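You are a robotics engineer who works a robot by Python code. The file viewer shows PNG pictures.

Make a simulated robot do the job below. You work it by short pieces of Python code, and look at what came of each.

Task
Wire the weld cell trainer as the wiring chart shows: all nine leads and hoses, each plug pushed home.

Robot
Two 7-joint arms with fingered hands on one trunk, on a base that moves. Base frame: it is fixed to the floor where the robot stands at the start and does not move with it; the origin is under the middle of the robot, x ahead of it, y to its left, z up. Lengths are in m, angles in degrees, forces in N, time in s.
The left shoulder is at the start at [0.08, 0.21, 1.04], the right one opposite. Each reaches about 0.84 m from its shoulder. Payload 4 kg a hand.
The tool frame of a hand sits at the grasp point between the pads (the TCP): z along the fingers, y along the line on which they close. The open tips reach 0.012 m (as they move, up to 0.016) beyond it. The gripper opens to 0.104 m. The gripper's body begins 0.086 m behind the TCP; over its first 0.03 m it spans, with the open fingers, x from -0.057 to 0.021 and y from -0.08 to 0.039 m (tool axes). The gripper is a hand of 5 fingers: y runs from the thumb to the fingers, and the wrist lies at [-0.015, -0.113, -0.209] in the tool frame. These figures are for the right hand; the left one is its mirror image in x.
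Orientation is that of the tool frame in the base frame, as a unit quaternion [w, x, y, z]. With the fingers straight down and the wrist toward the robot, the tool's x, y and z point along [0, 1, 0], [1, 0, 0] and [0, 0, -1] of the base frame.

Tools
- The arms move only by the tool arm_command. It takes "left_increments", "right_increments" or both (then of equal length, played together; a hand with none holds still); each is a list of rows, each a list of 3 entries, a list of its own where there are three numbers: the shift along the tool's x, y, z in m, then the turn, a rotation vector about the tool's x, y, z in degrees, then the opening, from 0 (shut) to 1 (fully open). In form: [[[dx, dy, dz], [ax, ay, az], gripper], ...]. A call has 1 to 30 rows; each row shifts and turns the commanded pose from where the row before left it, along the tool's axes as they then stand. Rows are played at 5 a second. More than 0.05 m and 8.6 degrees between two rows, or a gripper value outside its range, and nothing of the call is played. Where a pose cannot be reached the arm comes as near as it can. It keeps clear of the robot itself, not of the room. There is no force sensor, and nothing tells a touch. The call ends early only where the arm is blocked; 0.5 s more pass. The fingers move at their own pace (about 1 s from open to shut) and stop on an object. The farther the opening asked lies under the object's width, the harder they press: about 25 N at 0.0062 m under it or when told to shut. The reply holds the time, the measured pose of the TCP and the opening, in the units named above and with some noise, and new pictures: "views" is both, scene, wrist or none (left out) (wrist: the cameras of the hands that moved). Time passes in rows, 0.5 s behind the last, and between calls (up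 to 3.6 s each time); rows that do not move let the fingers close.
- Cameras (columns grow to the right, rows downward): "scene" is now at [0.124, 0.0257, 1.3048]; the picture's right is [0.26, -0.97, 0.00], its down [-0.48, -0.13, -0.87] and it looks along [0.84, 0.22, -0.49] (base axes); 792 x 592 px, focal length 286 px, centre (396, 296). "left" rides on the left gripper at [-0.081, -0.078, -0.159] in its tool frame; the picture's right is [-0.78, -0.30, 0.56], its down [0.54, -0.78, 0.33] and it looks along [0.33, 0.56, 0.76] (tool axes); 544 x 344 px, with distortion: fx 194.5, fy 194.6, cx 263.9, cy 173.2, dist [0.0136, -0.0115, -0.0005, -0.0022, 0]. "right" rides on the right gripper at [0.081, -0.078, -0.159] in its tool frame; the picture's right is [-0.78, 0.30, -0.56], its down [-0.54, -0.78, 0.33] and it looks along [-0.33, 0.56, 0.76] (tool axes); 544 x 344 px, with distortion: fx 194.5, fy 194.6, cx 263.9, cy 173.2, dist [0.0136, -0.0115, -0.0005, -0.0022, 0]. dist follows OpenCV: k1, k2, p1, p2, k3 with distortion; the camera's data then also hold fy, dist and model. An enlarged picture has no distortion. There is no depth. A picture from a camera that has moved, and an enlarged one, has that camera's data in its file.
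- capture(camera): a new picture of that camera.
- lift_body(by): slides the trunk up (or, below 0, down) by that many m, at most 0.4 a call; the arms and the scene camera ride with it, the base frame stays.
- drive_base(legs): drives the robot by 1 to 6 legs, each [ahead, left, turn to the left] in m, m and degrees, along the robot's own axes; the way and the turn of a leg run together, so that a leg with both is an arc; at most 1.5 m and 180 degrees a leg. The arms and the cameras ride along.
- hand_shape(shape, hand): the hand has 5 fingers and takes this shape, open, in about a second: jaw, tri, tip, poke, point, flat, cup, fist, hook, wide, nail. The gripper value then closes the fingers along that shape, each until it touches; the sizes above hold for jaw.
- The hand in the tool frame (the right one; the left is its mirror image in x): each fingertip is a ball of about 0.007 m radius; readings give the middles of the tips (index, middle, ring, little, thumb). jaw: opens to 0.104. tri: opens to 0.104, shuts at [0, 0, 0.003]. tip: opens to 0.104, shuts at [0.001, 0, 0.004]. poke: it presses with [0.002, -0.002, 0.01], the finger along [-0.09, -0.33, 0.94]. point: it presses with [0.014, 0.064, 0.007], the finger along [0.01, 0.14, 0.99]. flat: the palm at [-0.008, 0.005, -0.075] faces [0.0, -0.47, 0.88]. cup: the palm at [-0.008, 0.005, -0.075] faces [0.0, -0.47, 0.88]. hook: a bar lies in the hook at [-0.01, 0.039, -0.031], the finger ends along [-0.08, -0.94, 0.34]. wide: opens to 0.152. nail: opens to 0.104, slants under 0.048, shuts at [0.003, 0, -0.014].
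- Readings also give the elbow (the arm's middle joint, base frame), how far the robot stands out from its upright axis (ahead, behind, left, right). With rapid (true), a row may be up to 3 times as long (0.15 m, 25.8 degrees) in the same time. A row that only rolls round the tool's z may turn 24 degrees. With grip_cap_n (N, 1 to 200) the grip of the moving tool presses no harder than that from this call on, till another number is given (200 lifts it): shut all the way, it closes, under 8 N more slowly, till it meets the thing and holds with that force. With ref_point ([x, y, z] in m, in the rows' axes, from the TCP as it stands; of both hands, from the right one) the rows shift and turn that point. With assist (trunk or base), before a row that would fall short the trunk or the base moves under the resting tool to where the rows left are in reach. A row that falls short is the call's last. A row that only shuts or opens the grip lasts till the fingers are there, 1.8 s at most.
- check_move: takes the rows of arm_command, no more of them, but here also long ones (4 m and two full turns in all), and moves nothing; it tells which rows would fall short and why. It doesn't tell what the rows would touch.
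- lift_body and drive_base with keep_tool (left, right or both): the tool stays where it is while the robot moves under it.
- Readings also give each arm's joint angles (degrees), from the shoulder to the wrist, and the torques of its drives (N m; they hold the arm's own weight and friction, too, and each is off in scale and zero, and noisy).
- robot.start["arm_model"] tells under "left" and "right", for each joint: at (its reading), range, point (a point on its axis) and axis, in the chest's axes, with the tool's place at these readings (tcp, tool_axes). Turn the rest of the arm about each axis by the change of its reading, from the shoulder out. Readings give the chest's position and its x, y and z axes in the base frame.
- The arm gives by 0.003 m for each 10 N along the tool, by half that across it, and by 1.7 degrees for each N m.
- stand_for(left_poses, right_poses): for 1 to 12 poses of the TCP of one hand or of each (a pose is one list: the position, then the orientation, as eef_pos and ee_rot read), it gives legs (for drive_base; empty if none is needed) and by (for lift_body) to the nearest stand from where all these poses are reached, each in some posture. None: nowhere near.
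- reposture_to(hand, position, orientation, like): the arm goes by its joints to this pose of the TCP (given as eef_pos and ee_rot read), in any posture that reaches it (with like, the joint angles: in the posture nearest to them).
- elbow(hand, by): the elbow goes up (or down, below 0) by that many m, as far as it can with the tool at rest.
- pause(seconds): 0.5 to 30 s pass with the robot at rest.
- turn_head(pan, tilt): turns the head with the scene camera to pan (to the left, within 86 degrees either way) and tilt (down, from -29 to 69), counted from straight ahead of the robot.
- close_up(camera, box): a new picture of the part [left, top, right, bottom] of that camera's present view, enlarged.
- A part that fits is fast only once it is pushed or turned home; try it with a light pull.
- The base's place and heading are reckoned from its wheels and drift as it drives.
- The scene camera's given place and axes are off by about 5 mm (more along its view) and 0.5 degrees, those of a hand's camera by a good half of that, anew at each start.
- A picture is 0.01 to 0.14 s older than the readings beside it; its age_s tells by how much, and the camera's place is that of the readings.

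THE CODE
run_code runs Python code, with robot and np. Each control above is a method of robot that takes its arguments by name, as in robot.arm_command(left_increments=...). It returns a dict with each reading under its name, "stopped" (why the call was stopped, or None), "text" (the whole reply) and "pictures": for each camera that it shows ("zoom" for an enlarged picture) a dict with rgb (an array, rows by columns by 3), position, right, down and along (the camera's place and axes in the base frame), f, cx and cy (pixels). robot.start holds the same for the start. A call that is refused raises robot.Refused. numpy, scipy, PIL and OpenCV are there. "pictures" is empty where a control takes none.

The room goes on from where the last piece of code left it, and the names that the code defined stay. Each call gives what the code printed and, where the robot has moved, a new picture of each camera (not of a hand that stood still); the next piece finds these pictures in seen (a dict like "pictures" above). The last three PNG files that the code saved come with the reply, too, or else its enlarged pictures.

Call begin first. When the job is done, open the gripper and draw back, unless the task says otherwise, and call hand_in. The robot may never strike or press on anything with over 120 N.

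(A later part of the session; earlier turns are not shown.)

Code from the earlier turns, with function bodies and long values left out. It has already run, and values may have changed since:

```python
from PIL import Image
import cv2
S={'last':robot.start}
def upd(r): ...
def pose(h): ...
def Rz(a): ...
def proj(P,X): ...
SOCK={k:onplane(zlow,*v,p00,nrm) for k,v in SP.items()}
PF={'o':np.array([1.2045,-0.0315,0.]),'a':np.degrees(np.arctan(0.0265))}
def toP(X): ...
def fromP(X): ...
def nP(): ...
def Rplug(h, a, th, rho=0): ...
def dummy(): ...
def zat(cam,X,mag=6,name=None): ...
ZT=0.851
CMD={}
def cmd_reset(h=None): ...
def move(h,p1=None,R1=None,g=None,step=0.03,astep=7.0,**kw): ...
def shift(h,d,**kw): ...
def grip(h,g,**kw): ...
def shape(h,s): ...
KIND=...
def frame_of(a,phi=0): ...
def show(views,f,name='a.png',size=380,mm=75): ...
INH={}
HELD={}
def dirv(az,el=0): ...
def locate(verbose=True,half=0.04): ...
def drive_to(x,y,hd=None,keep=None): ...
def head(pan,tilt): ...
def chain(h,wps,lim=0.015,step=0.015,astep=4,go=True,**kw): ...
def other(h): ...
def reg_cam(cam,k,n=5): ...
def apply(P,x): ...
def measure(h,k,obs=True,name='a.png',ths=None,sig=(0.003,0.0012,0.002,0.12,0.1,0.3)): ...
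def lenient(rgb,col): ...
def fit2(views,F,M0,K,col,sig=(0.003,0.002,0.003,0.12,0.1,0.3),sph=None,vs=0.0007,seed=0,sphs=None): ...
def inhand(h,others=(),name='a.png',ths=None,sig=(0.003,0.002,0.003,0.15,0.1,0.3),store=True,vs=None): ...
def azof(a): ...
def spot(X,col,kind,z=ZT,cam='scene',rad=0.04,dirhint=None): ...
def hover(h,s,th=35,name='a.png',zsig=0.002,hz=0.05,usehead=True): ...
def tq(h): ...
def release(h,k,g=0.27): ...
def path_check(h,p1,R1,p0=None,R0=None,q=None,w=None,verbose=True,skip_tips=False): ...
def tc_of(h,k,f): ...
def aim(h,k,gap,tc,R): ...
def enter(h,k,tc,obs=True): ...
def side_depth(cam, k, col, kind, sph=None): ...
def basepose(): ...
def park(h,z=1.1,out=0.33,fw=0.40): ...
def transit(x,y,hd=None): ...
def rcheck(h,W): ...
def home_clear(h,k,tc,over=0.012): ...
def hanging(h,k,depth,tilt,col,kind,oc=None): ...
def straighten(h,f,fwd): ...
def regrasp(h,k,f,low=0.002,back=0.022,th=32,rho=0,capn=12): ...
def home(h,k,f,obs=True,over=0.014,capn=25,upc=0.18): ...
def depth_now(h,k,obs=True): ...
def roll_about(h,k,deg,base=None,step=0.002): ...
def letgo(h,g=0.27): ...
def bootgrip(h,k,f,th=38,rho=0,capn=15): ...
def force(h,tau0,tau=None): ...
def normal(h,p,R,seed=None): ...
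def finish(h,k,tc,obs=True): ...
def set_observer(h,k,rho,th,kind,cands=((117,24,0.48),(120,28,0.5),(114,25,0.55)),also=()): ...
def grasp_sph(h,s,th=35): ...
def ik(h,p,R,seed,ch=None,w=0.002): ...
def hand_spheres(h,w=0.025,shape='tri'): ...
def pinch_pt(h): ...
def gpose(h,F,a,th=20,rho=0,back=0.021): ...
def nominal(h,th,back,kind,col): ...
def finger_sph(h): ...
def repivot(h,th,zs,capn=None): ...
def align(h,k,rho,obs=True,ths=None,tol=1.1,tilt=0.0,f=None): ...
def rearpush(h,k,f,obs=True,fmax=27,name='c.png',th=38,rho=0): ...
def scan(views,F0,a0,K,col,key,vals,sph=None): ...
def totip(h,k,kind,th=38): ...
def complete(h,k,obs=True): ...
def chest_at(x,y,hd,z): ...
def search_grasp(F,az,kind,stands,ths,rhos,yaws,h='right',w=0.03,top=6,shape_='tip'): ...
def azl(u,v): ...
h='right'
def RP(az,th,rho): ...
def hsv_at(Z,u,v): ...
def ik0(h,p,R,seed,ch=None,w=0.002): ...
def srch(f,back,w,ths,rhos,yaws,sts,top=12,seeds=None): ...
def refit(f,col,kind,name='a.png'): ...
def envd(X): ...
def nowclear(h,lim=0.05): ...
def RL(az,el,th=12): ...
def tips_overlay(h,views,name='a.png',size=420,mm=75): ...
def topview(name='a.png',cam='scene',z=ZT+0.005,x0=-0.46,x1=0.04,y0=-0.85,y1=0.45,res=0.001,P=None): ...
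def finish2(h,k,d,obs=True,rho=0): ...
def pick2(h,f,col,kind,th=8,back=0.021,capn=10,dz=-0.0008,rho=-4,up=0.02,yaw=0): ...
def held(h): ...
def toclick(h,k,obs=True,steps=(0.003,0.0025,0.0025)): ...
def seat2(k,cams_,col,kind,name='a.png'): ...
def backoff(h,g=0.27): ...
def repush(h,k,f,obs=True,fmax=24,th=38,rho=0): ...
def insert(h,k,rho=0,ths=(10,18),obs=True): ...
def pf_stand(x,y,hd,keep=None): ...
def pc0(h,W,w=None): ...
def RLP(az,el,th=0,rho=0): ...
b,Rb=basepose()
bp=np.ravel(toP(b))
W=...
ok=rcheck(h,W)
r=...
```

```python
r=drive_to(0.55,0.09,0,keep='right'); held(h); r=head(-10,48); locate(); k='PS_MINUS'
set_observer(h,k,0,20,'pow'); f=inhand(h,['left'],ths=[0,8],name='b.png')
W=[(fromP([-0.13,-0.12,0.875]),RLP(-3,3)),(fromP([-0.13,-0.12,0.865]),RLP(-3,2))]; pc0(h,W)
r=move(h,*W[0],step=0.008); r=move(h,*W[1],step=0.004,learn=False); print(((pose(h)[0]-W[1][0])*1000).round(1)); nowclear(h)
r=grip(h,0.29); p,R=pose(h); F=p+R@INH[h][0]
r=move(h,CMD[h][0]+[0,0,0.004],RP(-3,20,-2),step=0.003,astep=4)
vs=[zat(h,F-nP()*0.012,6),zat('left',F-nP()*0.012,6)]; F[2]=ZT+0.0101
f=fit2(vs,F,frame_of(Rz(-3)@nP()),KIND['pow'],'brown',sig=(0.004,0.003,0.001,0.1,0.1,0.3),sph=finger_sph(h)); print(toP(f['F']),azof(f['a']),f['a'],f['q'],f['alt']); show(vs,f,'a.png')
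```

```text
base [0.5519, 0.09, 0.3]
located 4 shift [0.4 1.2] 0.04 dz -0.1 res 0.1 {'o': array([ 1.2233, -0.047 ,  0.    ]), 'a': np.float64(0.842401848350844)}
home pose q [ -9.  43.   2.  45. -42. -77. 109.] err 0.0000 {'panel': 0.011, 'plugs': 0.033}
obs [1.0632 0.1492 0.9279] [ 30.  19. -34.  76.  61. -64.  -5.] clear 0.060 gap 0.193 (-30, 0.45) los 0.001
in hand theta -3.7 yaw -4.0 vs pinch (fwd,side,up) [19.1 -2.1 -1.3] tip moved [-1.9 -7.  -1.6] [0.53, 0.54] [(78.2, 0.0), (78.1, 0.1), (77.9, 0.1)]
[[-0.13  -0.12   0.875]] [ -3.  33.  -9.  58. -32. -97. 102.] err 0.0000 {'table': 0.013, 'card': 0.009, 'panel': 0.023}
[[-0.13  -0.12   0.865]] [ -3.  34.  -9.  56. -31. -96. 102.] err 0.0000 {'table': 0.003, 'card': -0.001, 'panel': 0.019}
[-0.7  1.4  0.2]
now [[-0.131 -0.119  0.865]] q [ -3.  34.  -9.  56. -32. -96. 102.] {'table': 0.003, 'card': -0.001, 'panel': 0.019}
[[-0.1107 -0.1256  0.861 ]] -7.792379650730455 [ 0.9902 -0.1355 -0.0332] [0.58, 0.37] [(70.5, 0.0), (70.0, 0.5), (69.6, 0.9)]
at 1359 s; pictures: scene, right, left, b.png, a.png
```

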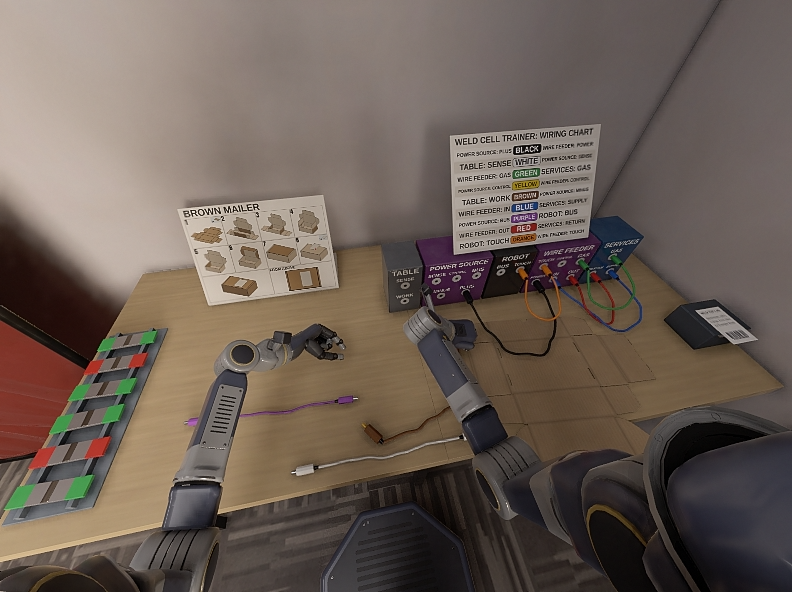

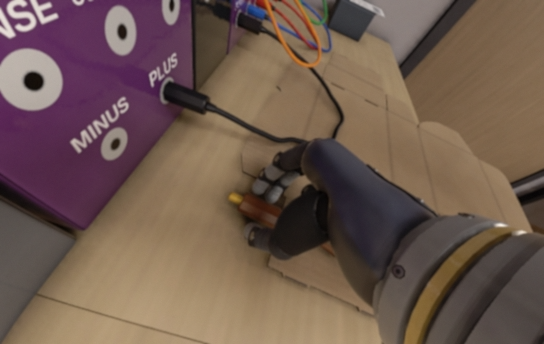

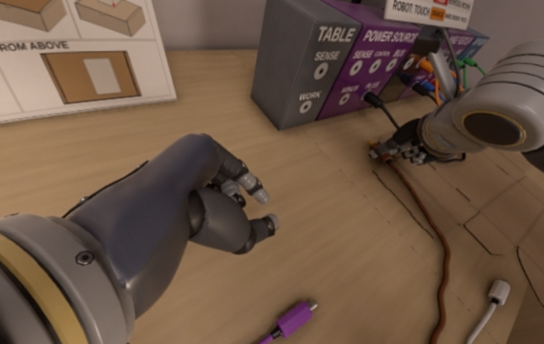

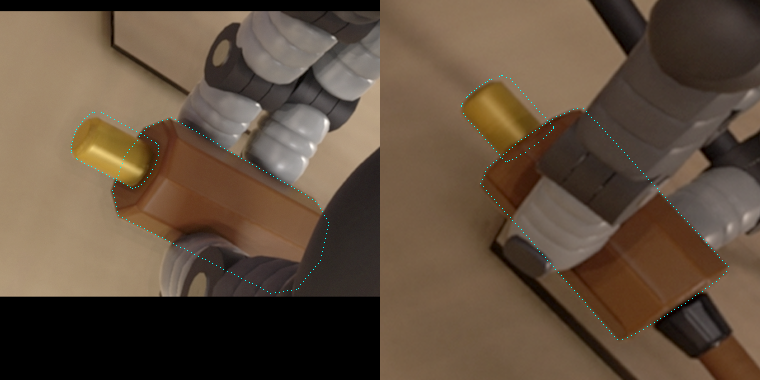

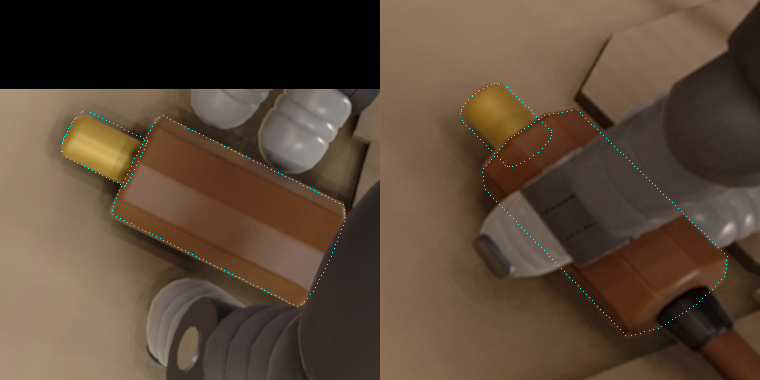

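```python
a=f['a'].copy(); a[2]=0; a/=np.linalg.norm(a); pg,Rg=gpose(h,f['F'],a,20,-3,0.023)
r=move(h,pg+[0,0,0.007],Rg,step=0.004); tau0=np.array(r[h+'_joint torques'])
r=move(h,pg+[0,0,-0.0008],step=0.003,learn=False); print('at grasp',((pose(h)[0]-pg)*1000).round(1),force(h,tau0))
r=grip(h,0,grip_cap_n=12); r=upd(robot.pause(seconds=0.6)); print(r['right_grip_width']); nominal(h,20,0.023,'pow','brown')
r=shift(h,[0.003,0,0.02],step=0.005); r=move(h,fromP([-0.10,-0.117,0.905]),RP(0,20,0),step=0.008); print(r['right_grip_width']); held(h)
f=inhand(h,['left'],ths=[20,28],name='b.png')
```

```text
at grasp [-1.2 -0.1 -0. ] [ 1.3 -1.5 -3.8]
0.0194
0.0185
in hand theta 18.9 yaw 0.6 vs pinch (fwd,side,up) [23.6 -2.9  1.1] tip moved [ 0.9 -4.  -2. ] [0.56, 0.48] [(77.6, 0.0), (77.6, 0.4), (77.2, 0.7)]
at 1365 s; pictures: scene, right, b.png
```

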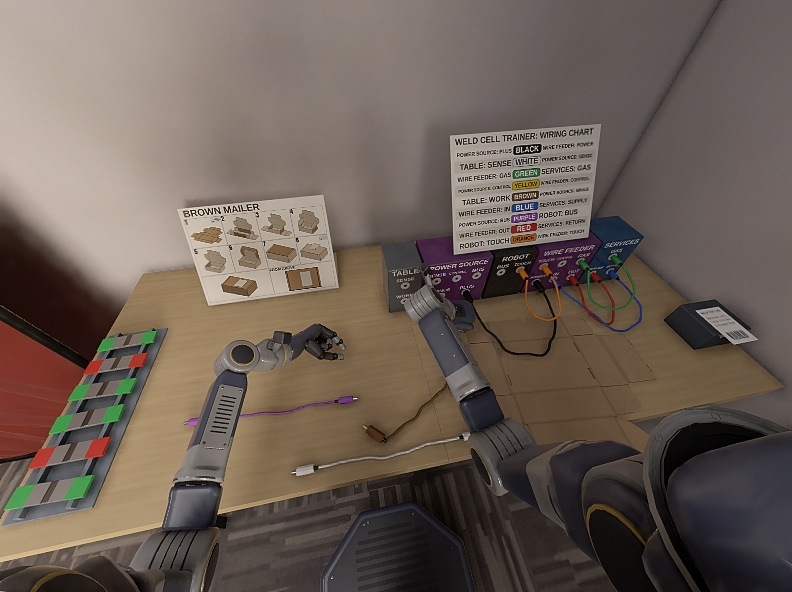

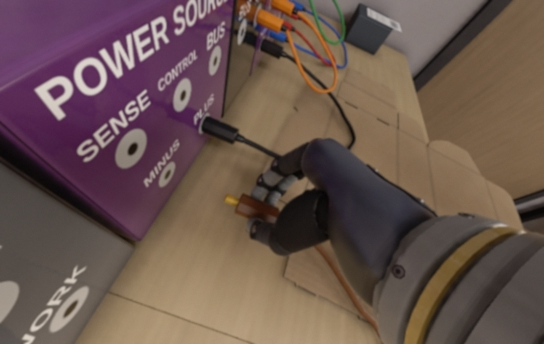

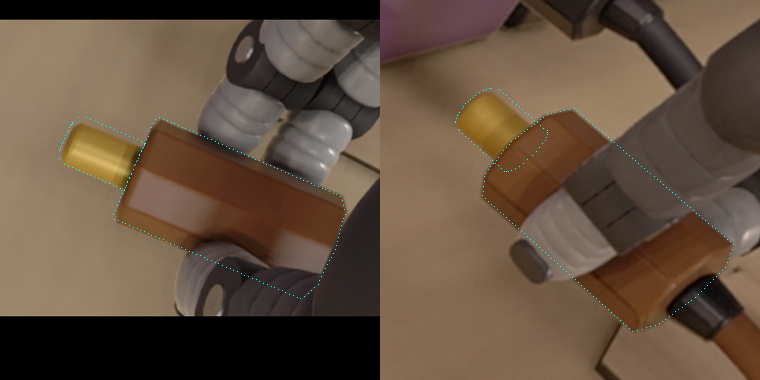

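```python
f=insert(h,k,rho=0,ths=(19,25))
```

```text
in hand theta 19.8 yaw 0.9 vs pinch (fwd,side,up) [23.4 -2.2  1.5] tip moved [-0.2  1.   0. ] [0.54, 0.5] [(79.1, 0.0), (79.0, 0.1), (78.9, 0.0)]
PS_MINUS tip (in,left,up) mm [-27.8  -0.7  -2.4] axis left -0.3 up -0.4 deg | rings 4 0.4 5 0.2 bias [-0.5 -0.8 -1.1] landing [-1.8  0.9 -1.1] w 0.0185
in hand theta 19.7 yaw 0.8 vs pinch (fwd,side,up) [22.8 -0.4 -0. ] tip moved [-1.1  1.7  1.2] [0.54, 0.48] [(78.1, 0.0), (78.1, 0.1), (75.6, 0.4)]
PS_MINUS tip (in,left,up) mm [-11.9  -0.3  -1. ] axis left -0.2 up -0.4 deg | rings 3 0.3 5 0.2 bias [-0.   0.5  0.4] landing [-1.2  0.3 -1.2] w 0.0185
in hand theta 19.1 yaw 0.7 vs pinch (fwd,side,up) [23.3  0.2 -0.1] tip moved [0.5 0.3 0.2] [0.55, 0.48] [(79.1, 0.0), (79.0, 0.0), (78.8, 0.2)]
PS_MINUS tip (in,left,up) mm [-4.3 -0.4 -2.3] axis left -0.1 up 0.2 deg | rings 1 0.0 4 0.2 bias [-0.2  0.6 -0.3] landing [-0.4 -0.1 -1.5] w 0.018
in hand theta 19.0 yaw 0.7 vs pinch (fwd,side,up) [22.5  0.2 -0.1] tip moved [-0.8 -0.1 -0.3] [0.56, 0.47] [(78.0, 0.0), (78.0, 0.1), (77.8, 0.0)]
PS_MINUS tip (in,left,up) mm [-1.7 -1.8 -1. ] axis left -0.1 up 0.3 deg | rings 0 0 3 0.2 bias [0. 0. 0.] landing [ 1.8 -0.9 -1.2] w 0.018
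in hand theta 18.8 yaw -0.1 vs pinch (fwd,side,up) [24.1  0.3  0.3] tip moved [ 1.7 -0.4  0. ] [0.55, 0.49] [(78.4, 0.0), (78.4, 0.1), (78.2, 0.2)]
PS_MINUS tip (in,left,up) mm [-4.1  0.1 -0.5] axis left 0.4 up 0.0 deg | rings 0 0 4 0.2 bias [0. 0. 0.] landing [ 0.3 -0.1 -1. ] w 0.018
at home: q [ -4.  42.  -8.  47. -35. -80. 110.] err 0.0000 {'plugs': 0.022, 'panel(body)': 0.028}
in hand theta 17.9 yaw -0.1 vs pinch (fwd,side,up) [21.2 -1.7 -0.1] tip moved [-3.5 -1.5 -1.4] [0.53, 0.48] [(73.7, 0.0), (73.7, 0.1), (73.3, 0.2)]
PS_MINUS tip (in,left,up) mm [0.6 1.  0.9] axis left 0.6 up 0.9 deg | rings 0 0 3 0.1 bias [0. 0. 0.] landing [-2.6 -0.7  0.3] w 0.0167
at 1371 s; pictures: scene, right, a.png, b.png
```

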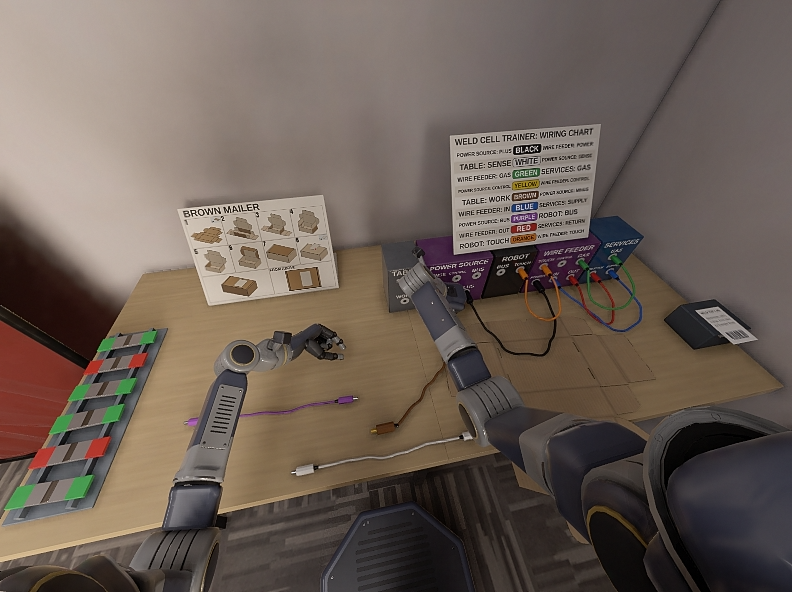

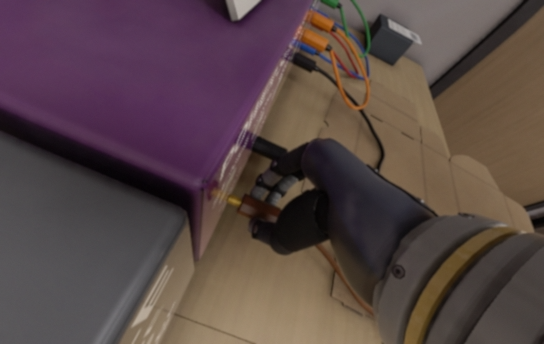

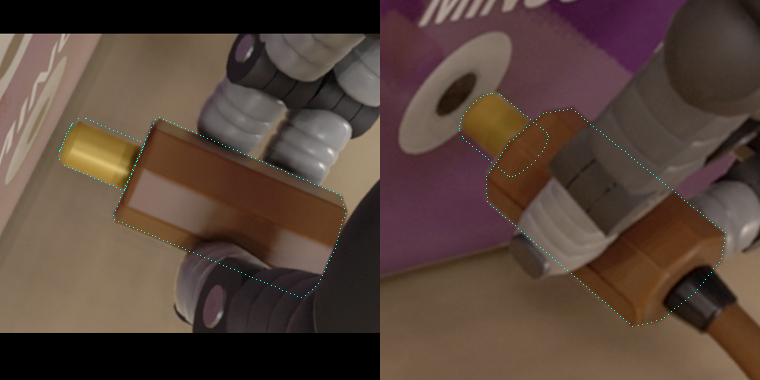

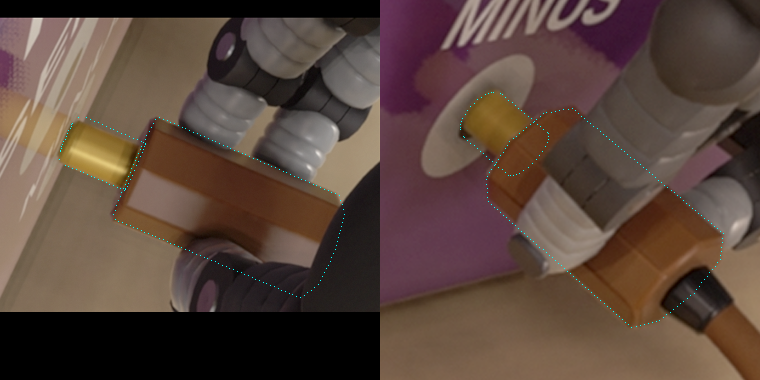

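```python
r=shift(h,[-0.001,-0.0013,-0.0017],step=0.0012,learn=False); held(h); f=measure(h,k,name='b.png')
```

```text
in hand theta 15.3 yaw -0.0 vs pinch (fwd,side,up) [21.3 -0.1 -1.2] tip moved [-0.1  1.5  0.2] [0.48, 0.46] [(69.2, 0.0), (68.5, 0.3), (68.5, 0.5)]
PS_MINUS tip (in,left,up) mm [ 0.9 -0.8  0.8] axis left 0.5 up 3.4 deg | rings 0 0 3 0.1 bias [0. 0. 0.] landing [-1.2  0.3  2. ] w 0.016
at 1372 s; pictures: scene, b.png
```

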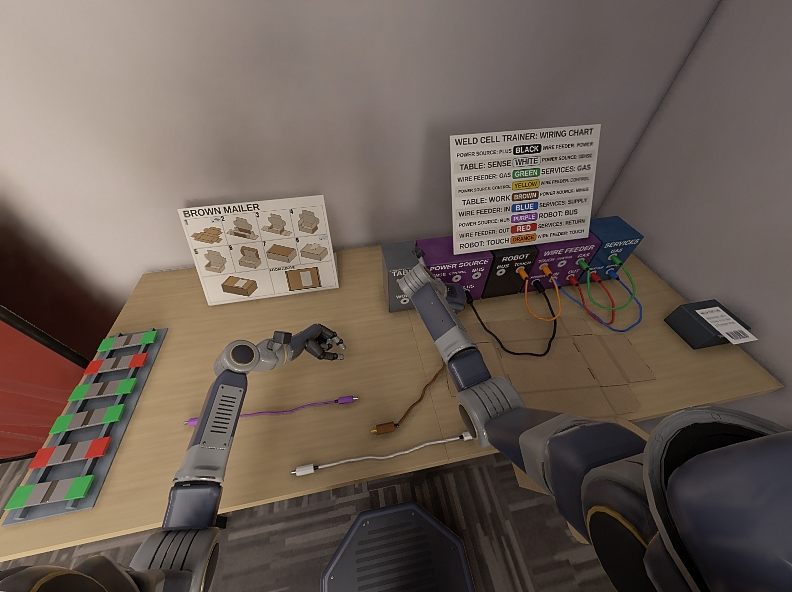

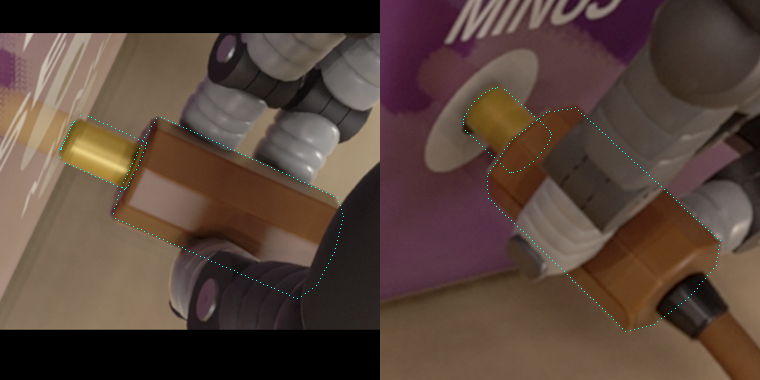

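```python
def tipview(h,k,name='a.png',mm=36,size=620,oc=None,draw_=True):
    ims=[]; K=KIND[HELD[h][0]]; t=np.linspace(0,2*np.pi,40); ey=Rz(PF['a'])@[0,1,0]
    for c in (h,oc or other(h)):
        x,n,e=reg_cam(c,k); Z=apply(zat(c,SOCK[k]-nP()*0.006,6),x); X0=SOCK[k]-nP()*0.006
        cc=proj(Z,X0)[0]; d=(X0-Z['position'])@Z['along']; s=size/(mm/1000*Z['f']/d)
        A=np.array([[s,0,size/2-s*cc[0]],[0,s,size/2-s*cc[1]]]); im=cv2.warpAffine(Z['rgb'],A,(size,size),flags=cv2.INTER_CUBIC); im=np.clip(im*1.3,0,255).astype(np.uint8)
        def pl(X,col):
            for u in proj(Z,X): u=A@np.r_[u,1]; cv2.circle(im,(int(u[0]),int(u[1])),1,col,-1)
        if draw_:
            for rr in (K['r'],0.0135): pl(SOCK[k]+rr*(np.outer(np.cos(t),ey)+np.outer(np.sin(t),[0,0,1])),(0,255,0))
            pl(SOCK[k]-np.outer(np.linspace(0,0.02,11),nP()),(255,0,255))
        ims.append(im)
    Image.fromarray(np.hstack(ims)).save(name)
tipview(h,k,'b.png')
r=shift(h,[-0.0055,0,0.0012],step=0.003,learn=False); f=measure(h,k,name=None); tipview(h,k)
```

```text
in hand theta 16.4 yaw 5.4 vs pinch (fwd,side,up) [22.1  0.4 -1. ] tip moved [2.1 3.6 0.2] [0.51, 0.48] [(71.5, 0.0), (71.5, 0.1), (71.4, 0.2)]
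PS_MINUS tip (in,left,up) mm [-0.6 -3.4  0. ] axis left -4.8 up 2.5 deg | rings 0 0 3 0.1 bias [0. 0. 0.] landing [ 0.6  1.2 -0.5] w 0.0151
at 1373 s; pictures: scene, right, b.png, a.png
```

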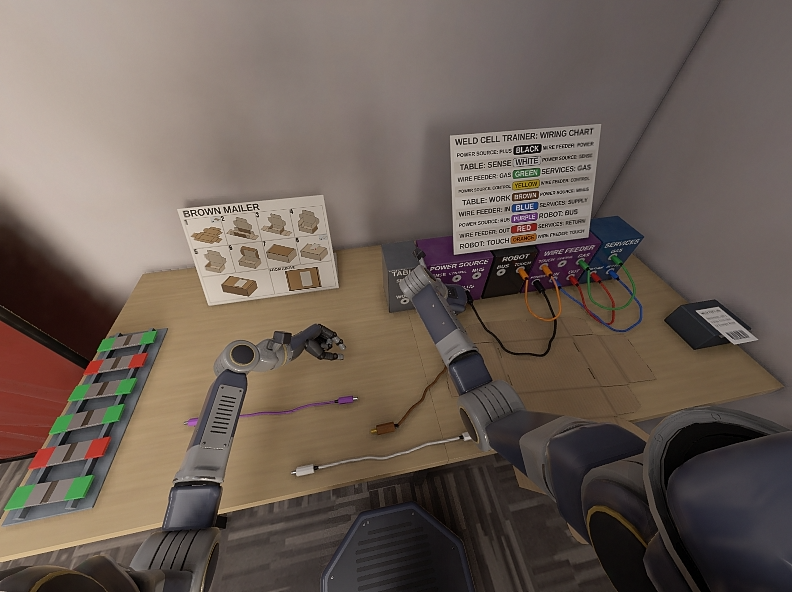

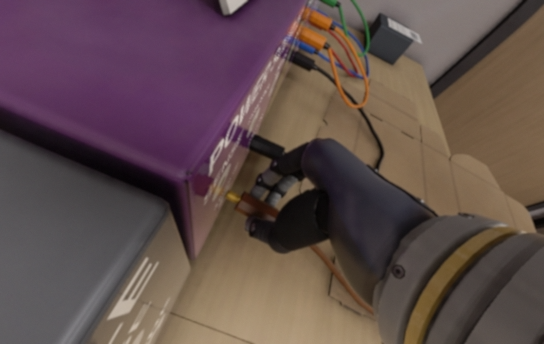

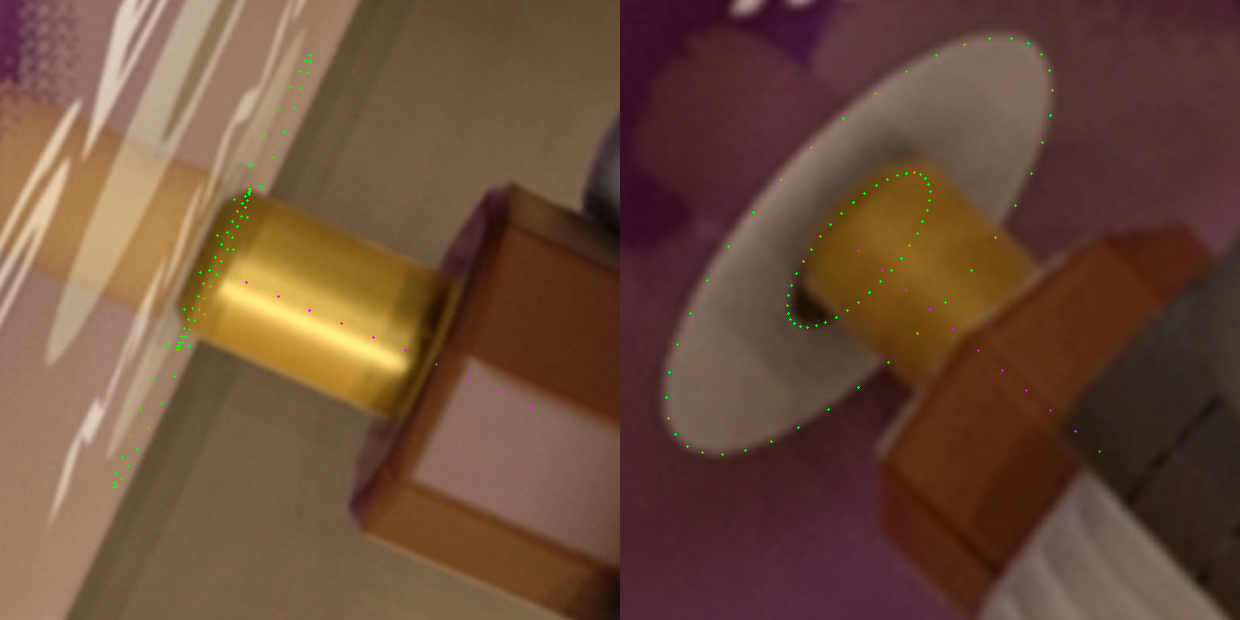

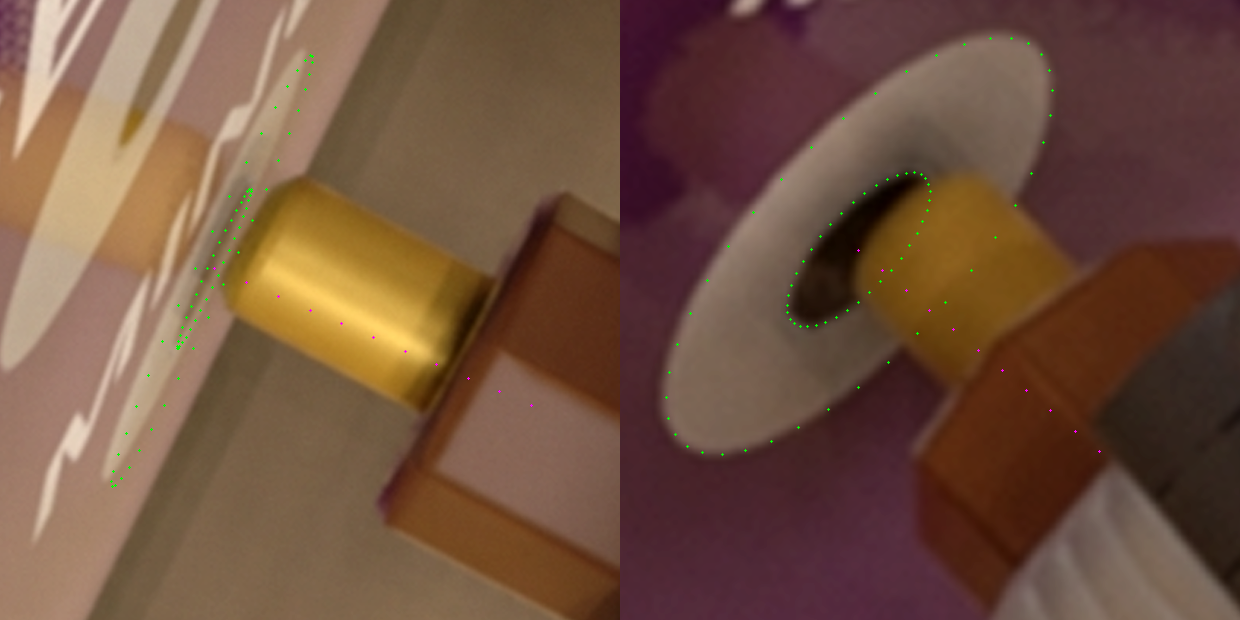

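```python
r=shift(h,[-0.006,0,0],step=0.003); f=measure(h,k,name=None); tc,f=align(h,k,0,f=f,tol=0.75); tipview(h,k,'b.png')
```

```text
in hand theta 16.2 yaw 4.6 vs pinch (fwd,side,up) [22.  -0.8 -0.8] tip moved [ 0.3 -1.7  0.3] [0.51, 0.49] [(74.2, 0.0), (74.1, 0.1), (74.0, 0.1)]
PS_MINUS tip (in,left,up) mm [-7.5 -3.6  1.8] axis left -4.1 up 2.7 deg | rings 1 0.0 4 0.1 bias [-0.8 -0.5  0.1] landing [ 0.2 -0.3  1.2] w 0.0162
in hand theta 15.8 yaw 3.8 vs pinch (fwd,side,up) [22.9  0.6  1.4] tip moved [ 1.1  1.2 -2. ] [0.49, 0.48] [(72.1, 0.0), (71.8, 0.3), (71.6, 0.2)]
PS_MINUS tip (in,left,up) mm [-11.5   1.1   1.3] axis left 1.0 up 0.6 deg | rings 1 0.0 4 0.1 bias [-0.3  1.1 -0.6] landing [-1.1  0.4  0.1] w 0.0164
in hand theta 15.8 yaw 3.7 vs pinch (fwd,side,up) [21.5  0.9  0.3] tip moved [-1.7  0.2  0.7] [0.49, 0.47] [(72.2, 0.0), (72.1, 0.1), (72.1, 0.2)]
PS_MINUS tip (in,left,up) mm [-4.1 -0.6  0.2] axis left 0.4 up 0.0 deg | rings 0 0 3 0.2 bias [0. 0. 0.] landing [1.  0.8 0.7] w 0.0164
at 1375 s; pictures: scene, right, a.png, b.png
```

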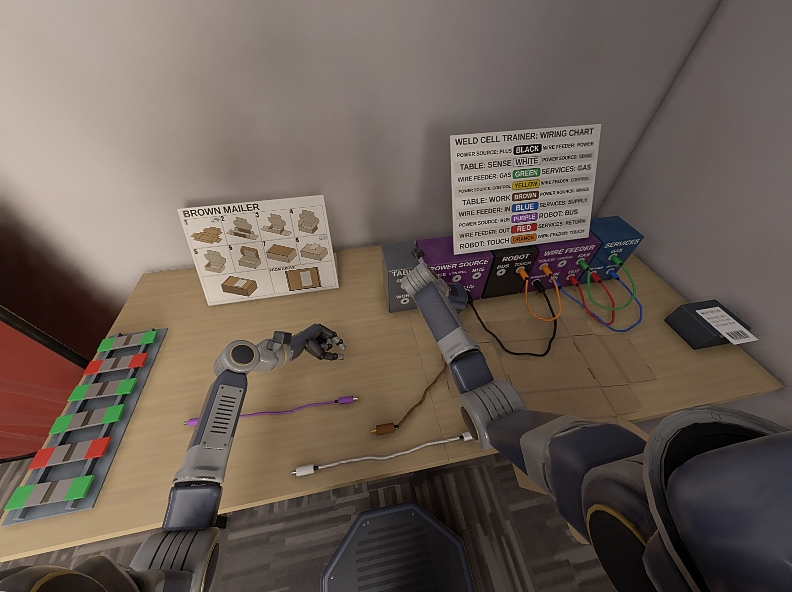

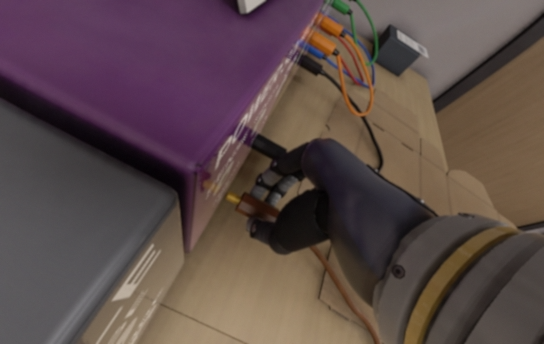

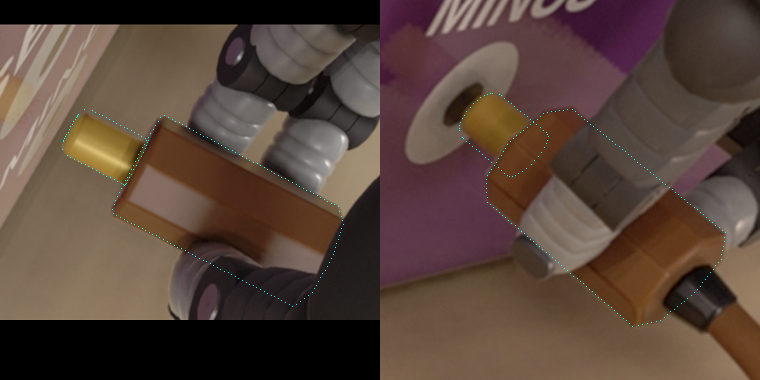

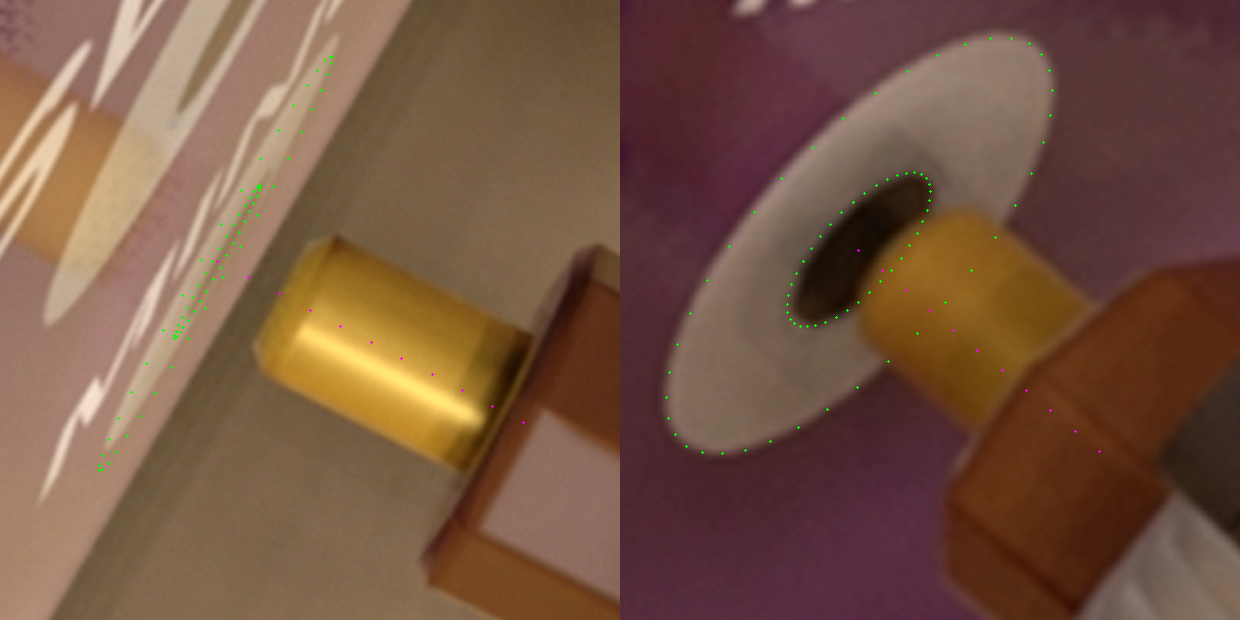

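```python
tc2=tc+CMD[h][1].T@np.array([0,0.0003,0.0006]); f=enter(h,k,tc2); l=KIND['pow']['l']; dep=f['err'][0]
if dep>0.002 and dep<l-0.007:
    r=shift(h,nP()*max(0.0025,l-0.0055-dep),step=0.002,learn=False); f=measure(h,k,name='b.png')
tipview(h,k,'a.png')
```

```text
in hand theta 18.0 yaw 3.6 vs pinch (fwd,side,up) [22.6  1.1 -0.4] tip moved [0.  0.5 1.7] [0.47, 0.41] [(65.3, 0.0), (65.1, 0.3), (65.0, 0.4)]
PS_MINUS tip (in,left,up) mm [ 5.2 -2.6 -2.1] axis left 0.4 up -2.3 deg | rings 0 0 2 0.2 bias [0. 0. 0.] landing [-1.3 -1.2  0.6] w 0.0169
in hand theta 16.6 yaw 3.0 vs pinch (fwd,side,up) [22.  -1.   0.2] tip moved [ 0.2 -2.6 -1.6] [0.44, 0.37] [(56.8, 0.0), (56.7, 0.1), (56.6, 0.1)]
PS_MINUS tip (in,left,up) mm [ 5.4 -0.7 -1.6] axis left 0.8 up -0.9 deg | rings 0 0 2 0.2 bias [0. 0. 0.] landing [-4.6 -1.7 -0.4] w 0.0146
at 1378 s; pictures: scene, right, b.png, a.png
```

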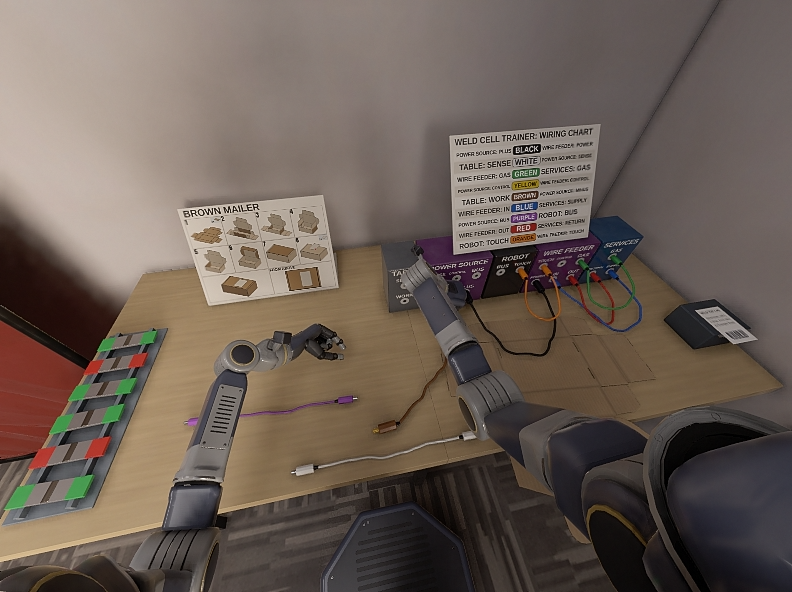

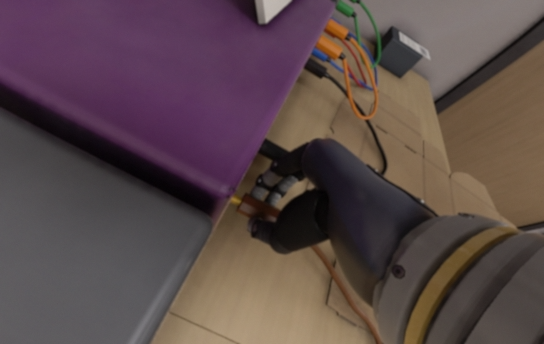

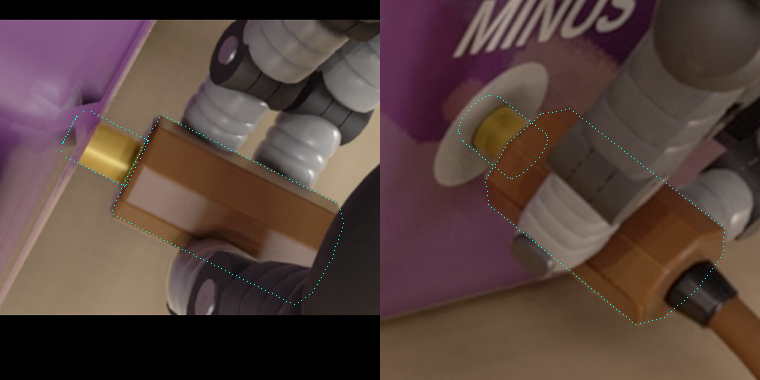

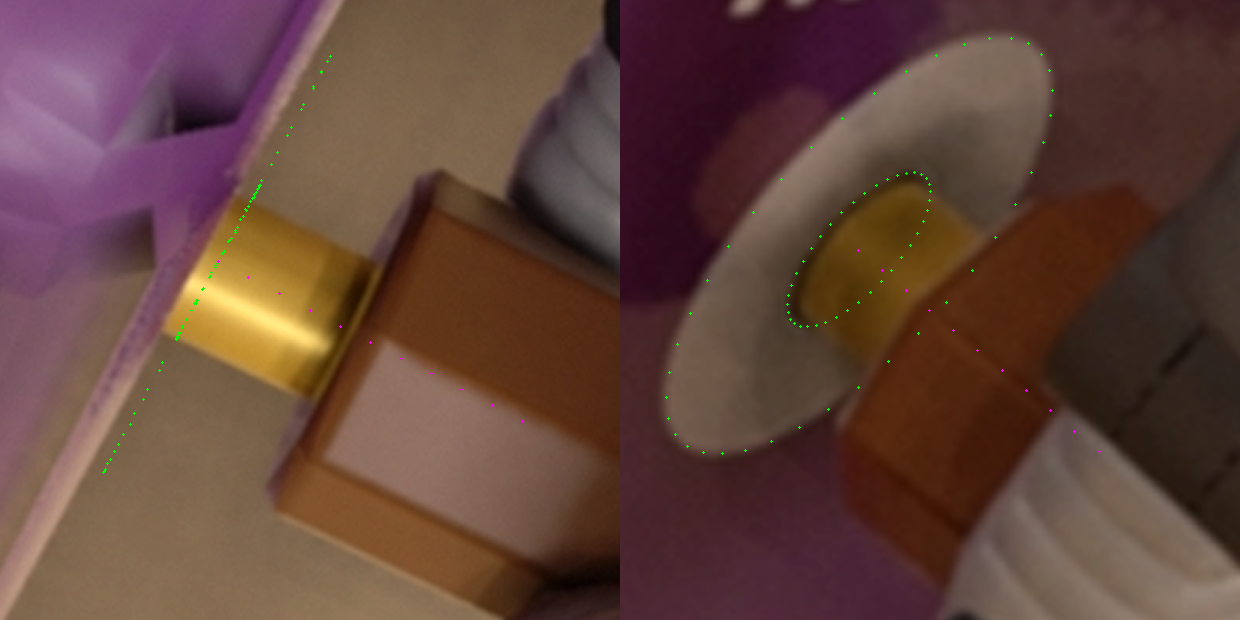

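```python
tau0=np.array(S['last'][h+'_joint torques'])
r=shift(h,[0.0015,0.0012,0.0016],step=0.0015,learn=False); print(force(h,tau0)); f=measure(h,k,name='b.png'); tipview(h,k,'a.png')
```

```text
[-1.9  0.7  2. ]
in hand theta 18.1 yaw 3.7 vs pinch (fwd,side,up) [21.3  0.5 -0.5] tip moved [-1.3  1.9  1.3] [0.42, 0.37] [(54.7, 0.0), (52.4, 1.9), (52.4, 1.9)]
PS_MINUS tip (in,left,up) mm [ 9.8 -1.3 -1.3] axis left 0.1 up -2.5 deg | rings 0 0 2 0.2 bias [0. 0. 0.] landing [-1.  -1.5 -0.1] w 0.0148
at 1378 s; pictures: scene, b.png, a.png
```

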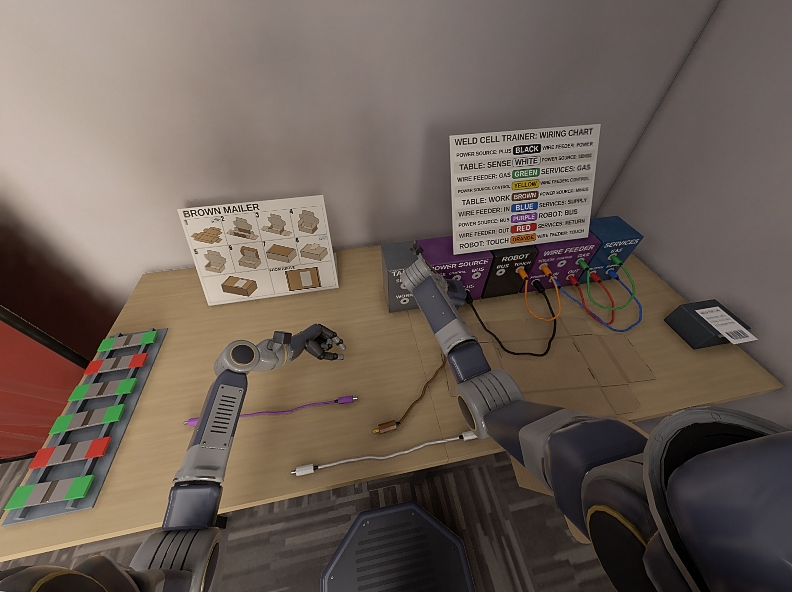

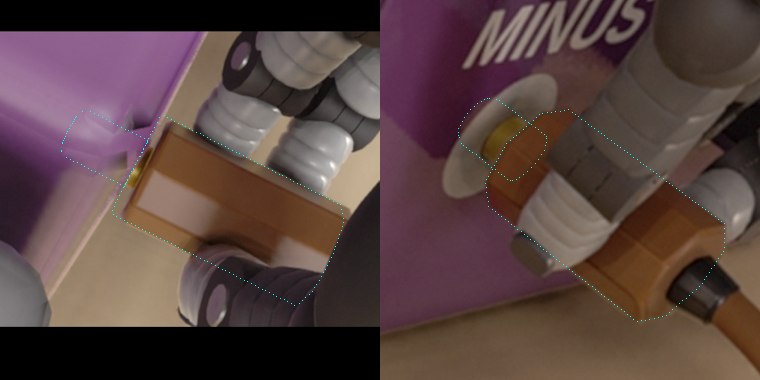

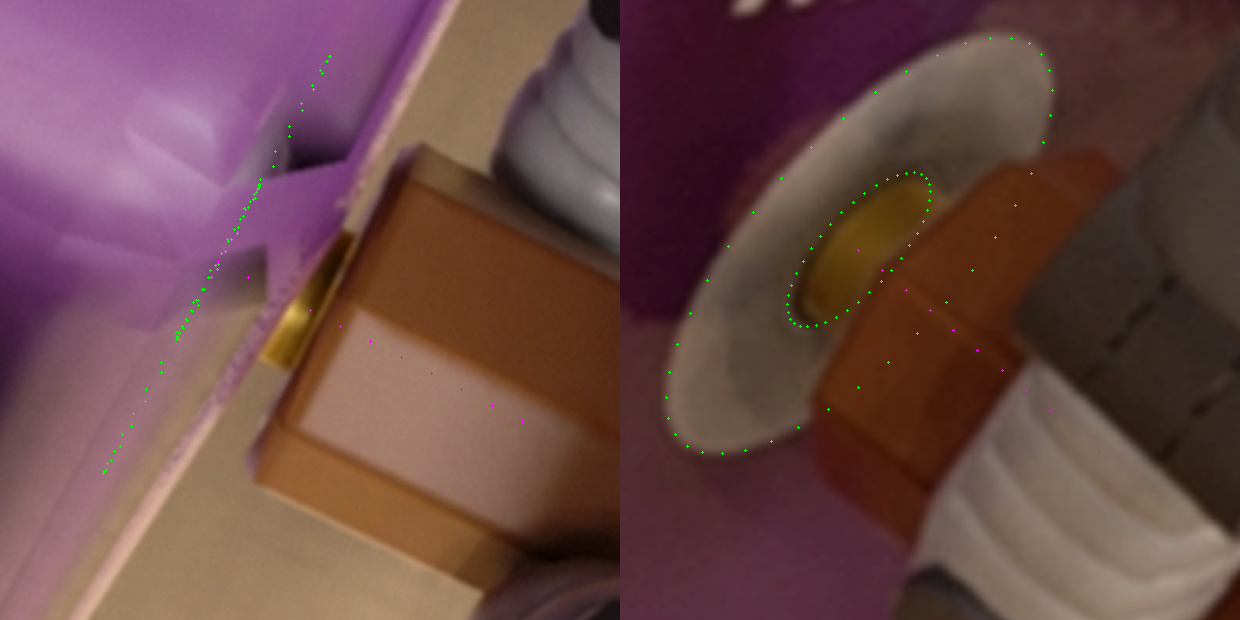

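```python
finish2(h,k,-6)
```

```text
tip [ 8.1 -0.8 -1.3] axis [-2.5  1.2] [0.49, 0.44] [(86.6, 0.0), (86.5, 0.2), (86.1, 0.3)] bias [-0.2  0.5  0.9]
landed [-0.1 -0.5 -0. ]
w 0.0015
  shoulder -4.4 [0.46] F [15.5  0.4  0.1] [-7.7 -2.4 -2.9] 0.0019
  shoulder -1.0 [0.46] F [16.7  2.2 -1.3] [-7.7 -4.4 -2.2] 0.0015
  shoulder -0.7 [0.46] F [22.4  3.3 -1. ] [-12.8  -4.5  -2.6] 0.0014
  relaxed lag [ 2.6  0.7 -0.9]
PS_MINUS shoulder (in,left,up) mm [-0.4  0.1 -0.1] [0.48, 0.42] [(84.3, 0.0), (84.3, 0.1), (83.9, 0.1)]
at 1402 s; pictures: scene, right, a.png, c.png, b.png
```

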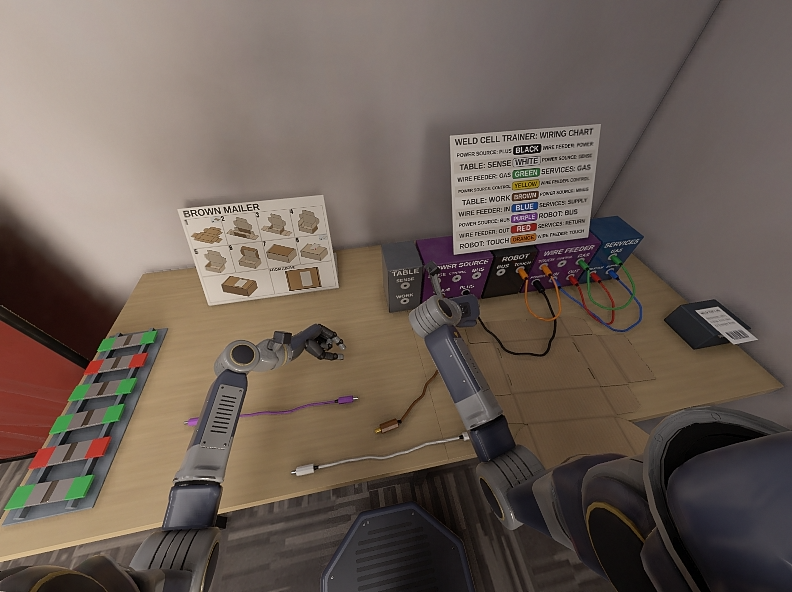

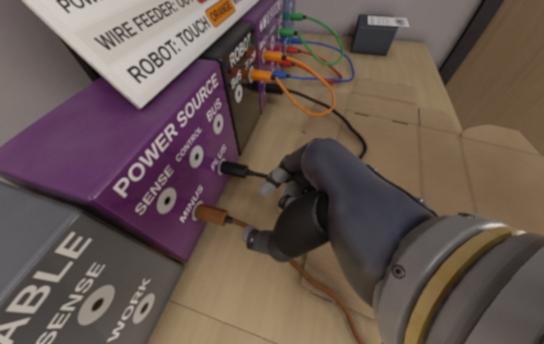

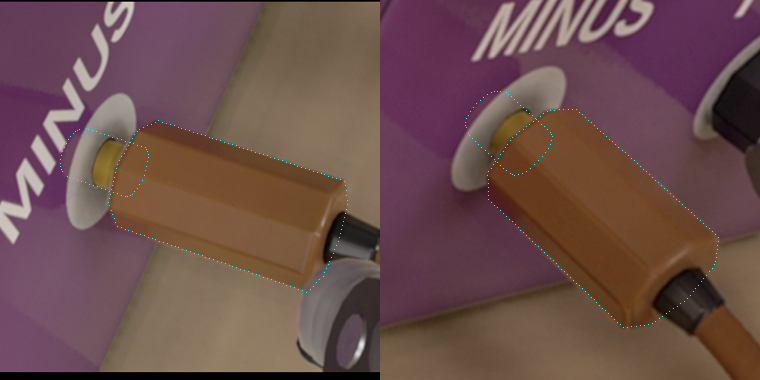

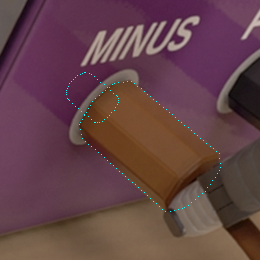

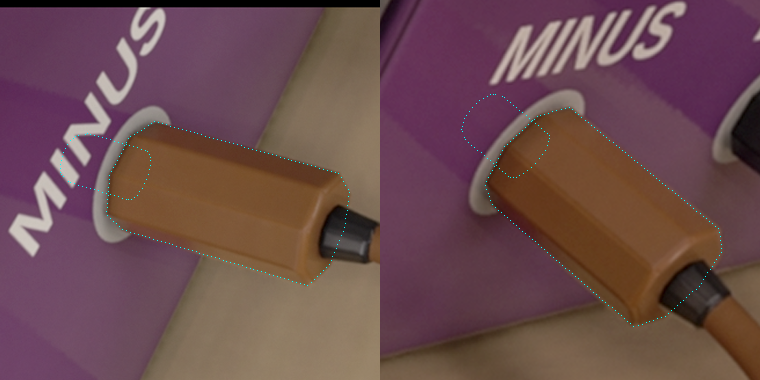

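```python
r=shift(h,[-0.06,0,0.05]); r=shift('left',[0,0.0,0.04]); r=drive_to(0.55,0.215); r=head(-12,48); locate(); k='T_WORK'
s=spot(fromP([-0.335,0.13,ZT+0.01]),'brown','pow',z=ZT,dirhint=dirv(100),rad=0.05); print(toP(s['F']))
set_observer(h,k,0,20,'pow',also=[grasp_sph(h,s,20)])
r=shape(h,'tri'); r=grip(h,0.33)
pg,Rg=gpose(h,s['F'],s['a'],20,-3,0.019)
W=[(fromP([-0.24,0.04,1.02]),Rplug(h,dirv(50),28,0)),(pg+[0,0,0.1],Rg)]
chain(h,W,go=False); r=chain(h,W,lim=0.02,step=0.03,astep=7); nowclear(h)
f=hover(h,s,th=20,zsig=0.0005)
```

```text
base [0.5505, 0.2193, 0.3]
located 5 shift [ 0.1 -0.1] 0.0 dz -0.1 res 0.1 {'o': array([ 1.2234, -0.0472,  0.    ]), 'a': np.float64(0.844969139127328)}
spot [0.8899 0.0741 0.8611] az 100 score 0.44
[[-0.3316  0.1262  0.8611]]
home pose q [ -8.  43.   2.  46. -42. -76. 107.] err 0.0000 {'panel': 0.011}
obs [1.0616 0.2638 0.9279] [ 31.  20. -38.  76.  62. -61.  -3.] clear 0.060 gap 0.193 (-30, 0.45) los 0.001
q [  6.  -5.   3. 128.   1. -78.  41.] err 0.0000 {}
q [  5. -19.  13. 126.  37. -78. -18.] err 0.0000 {}
now [[-0.328  0.106  0.966]] q [  8. -19.  11. 126.  37. -78. -19.] {}
lying [0.8835 0.077  0.8608] az 99 under 0.8507 [0.59, 0.52] [(96.4, 0.0), (92.5, 0.3), (91.7, 0.5)] [-1.4 -1.4 -1. ]
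at 1414 s; pictures: scene, right, left, a.png
```

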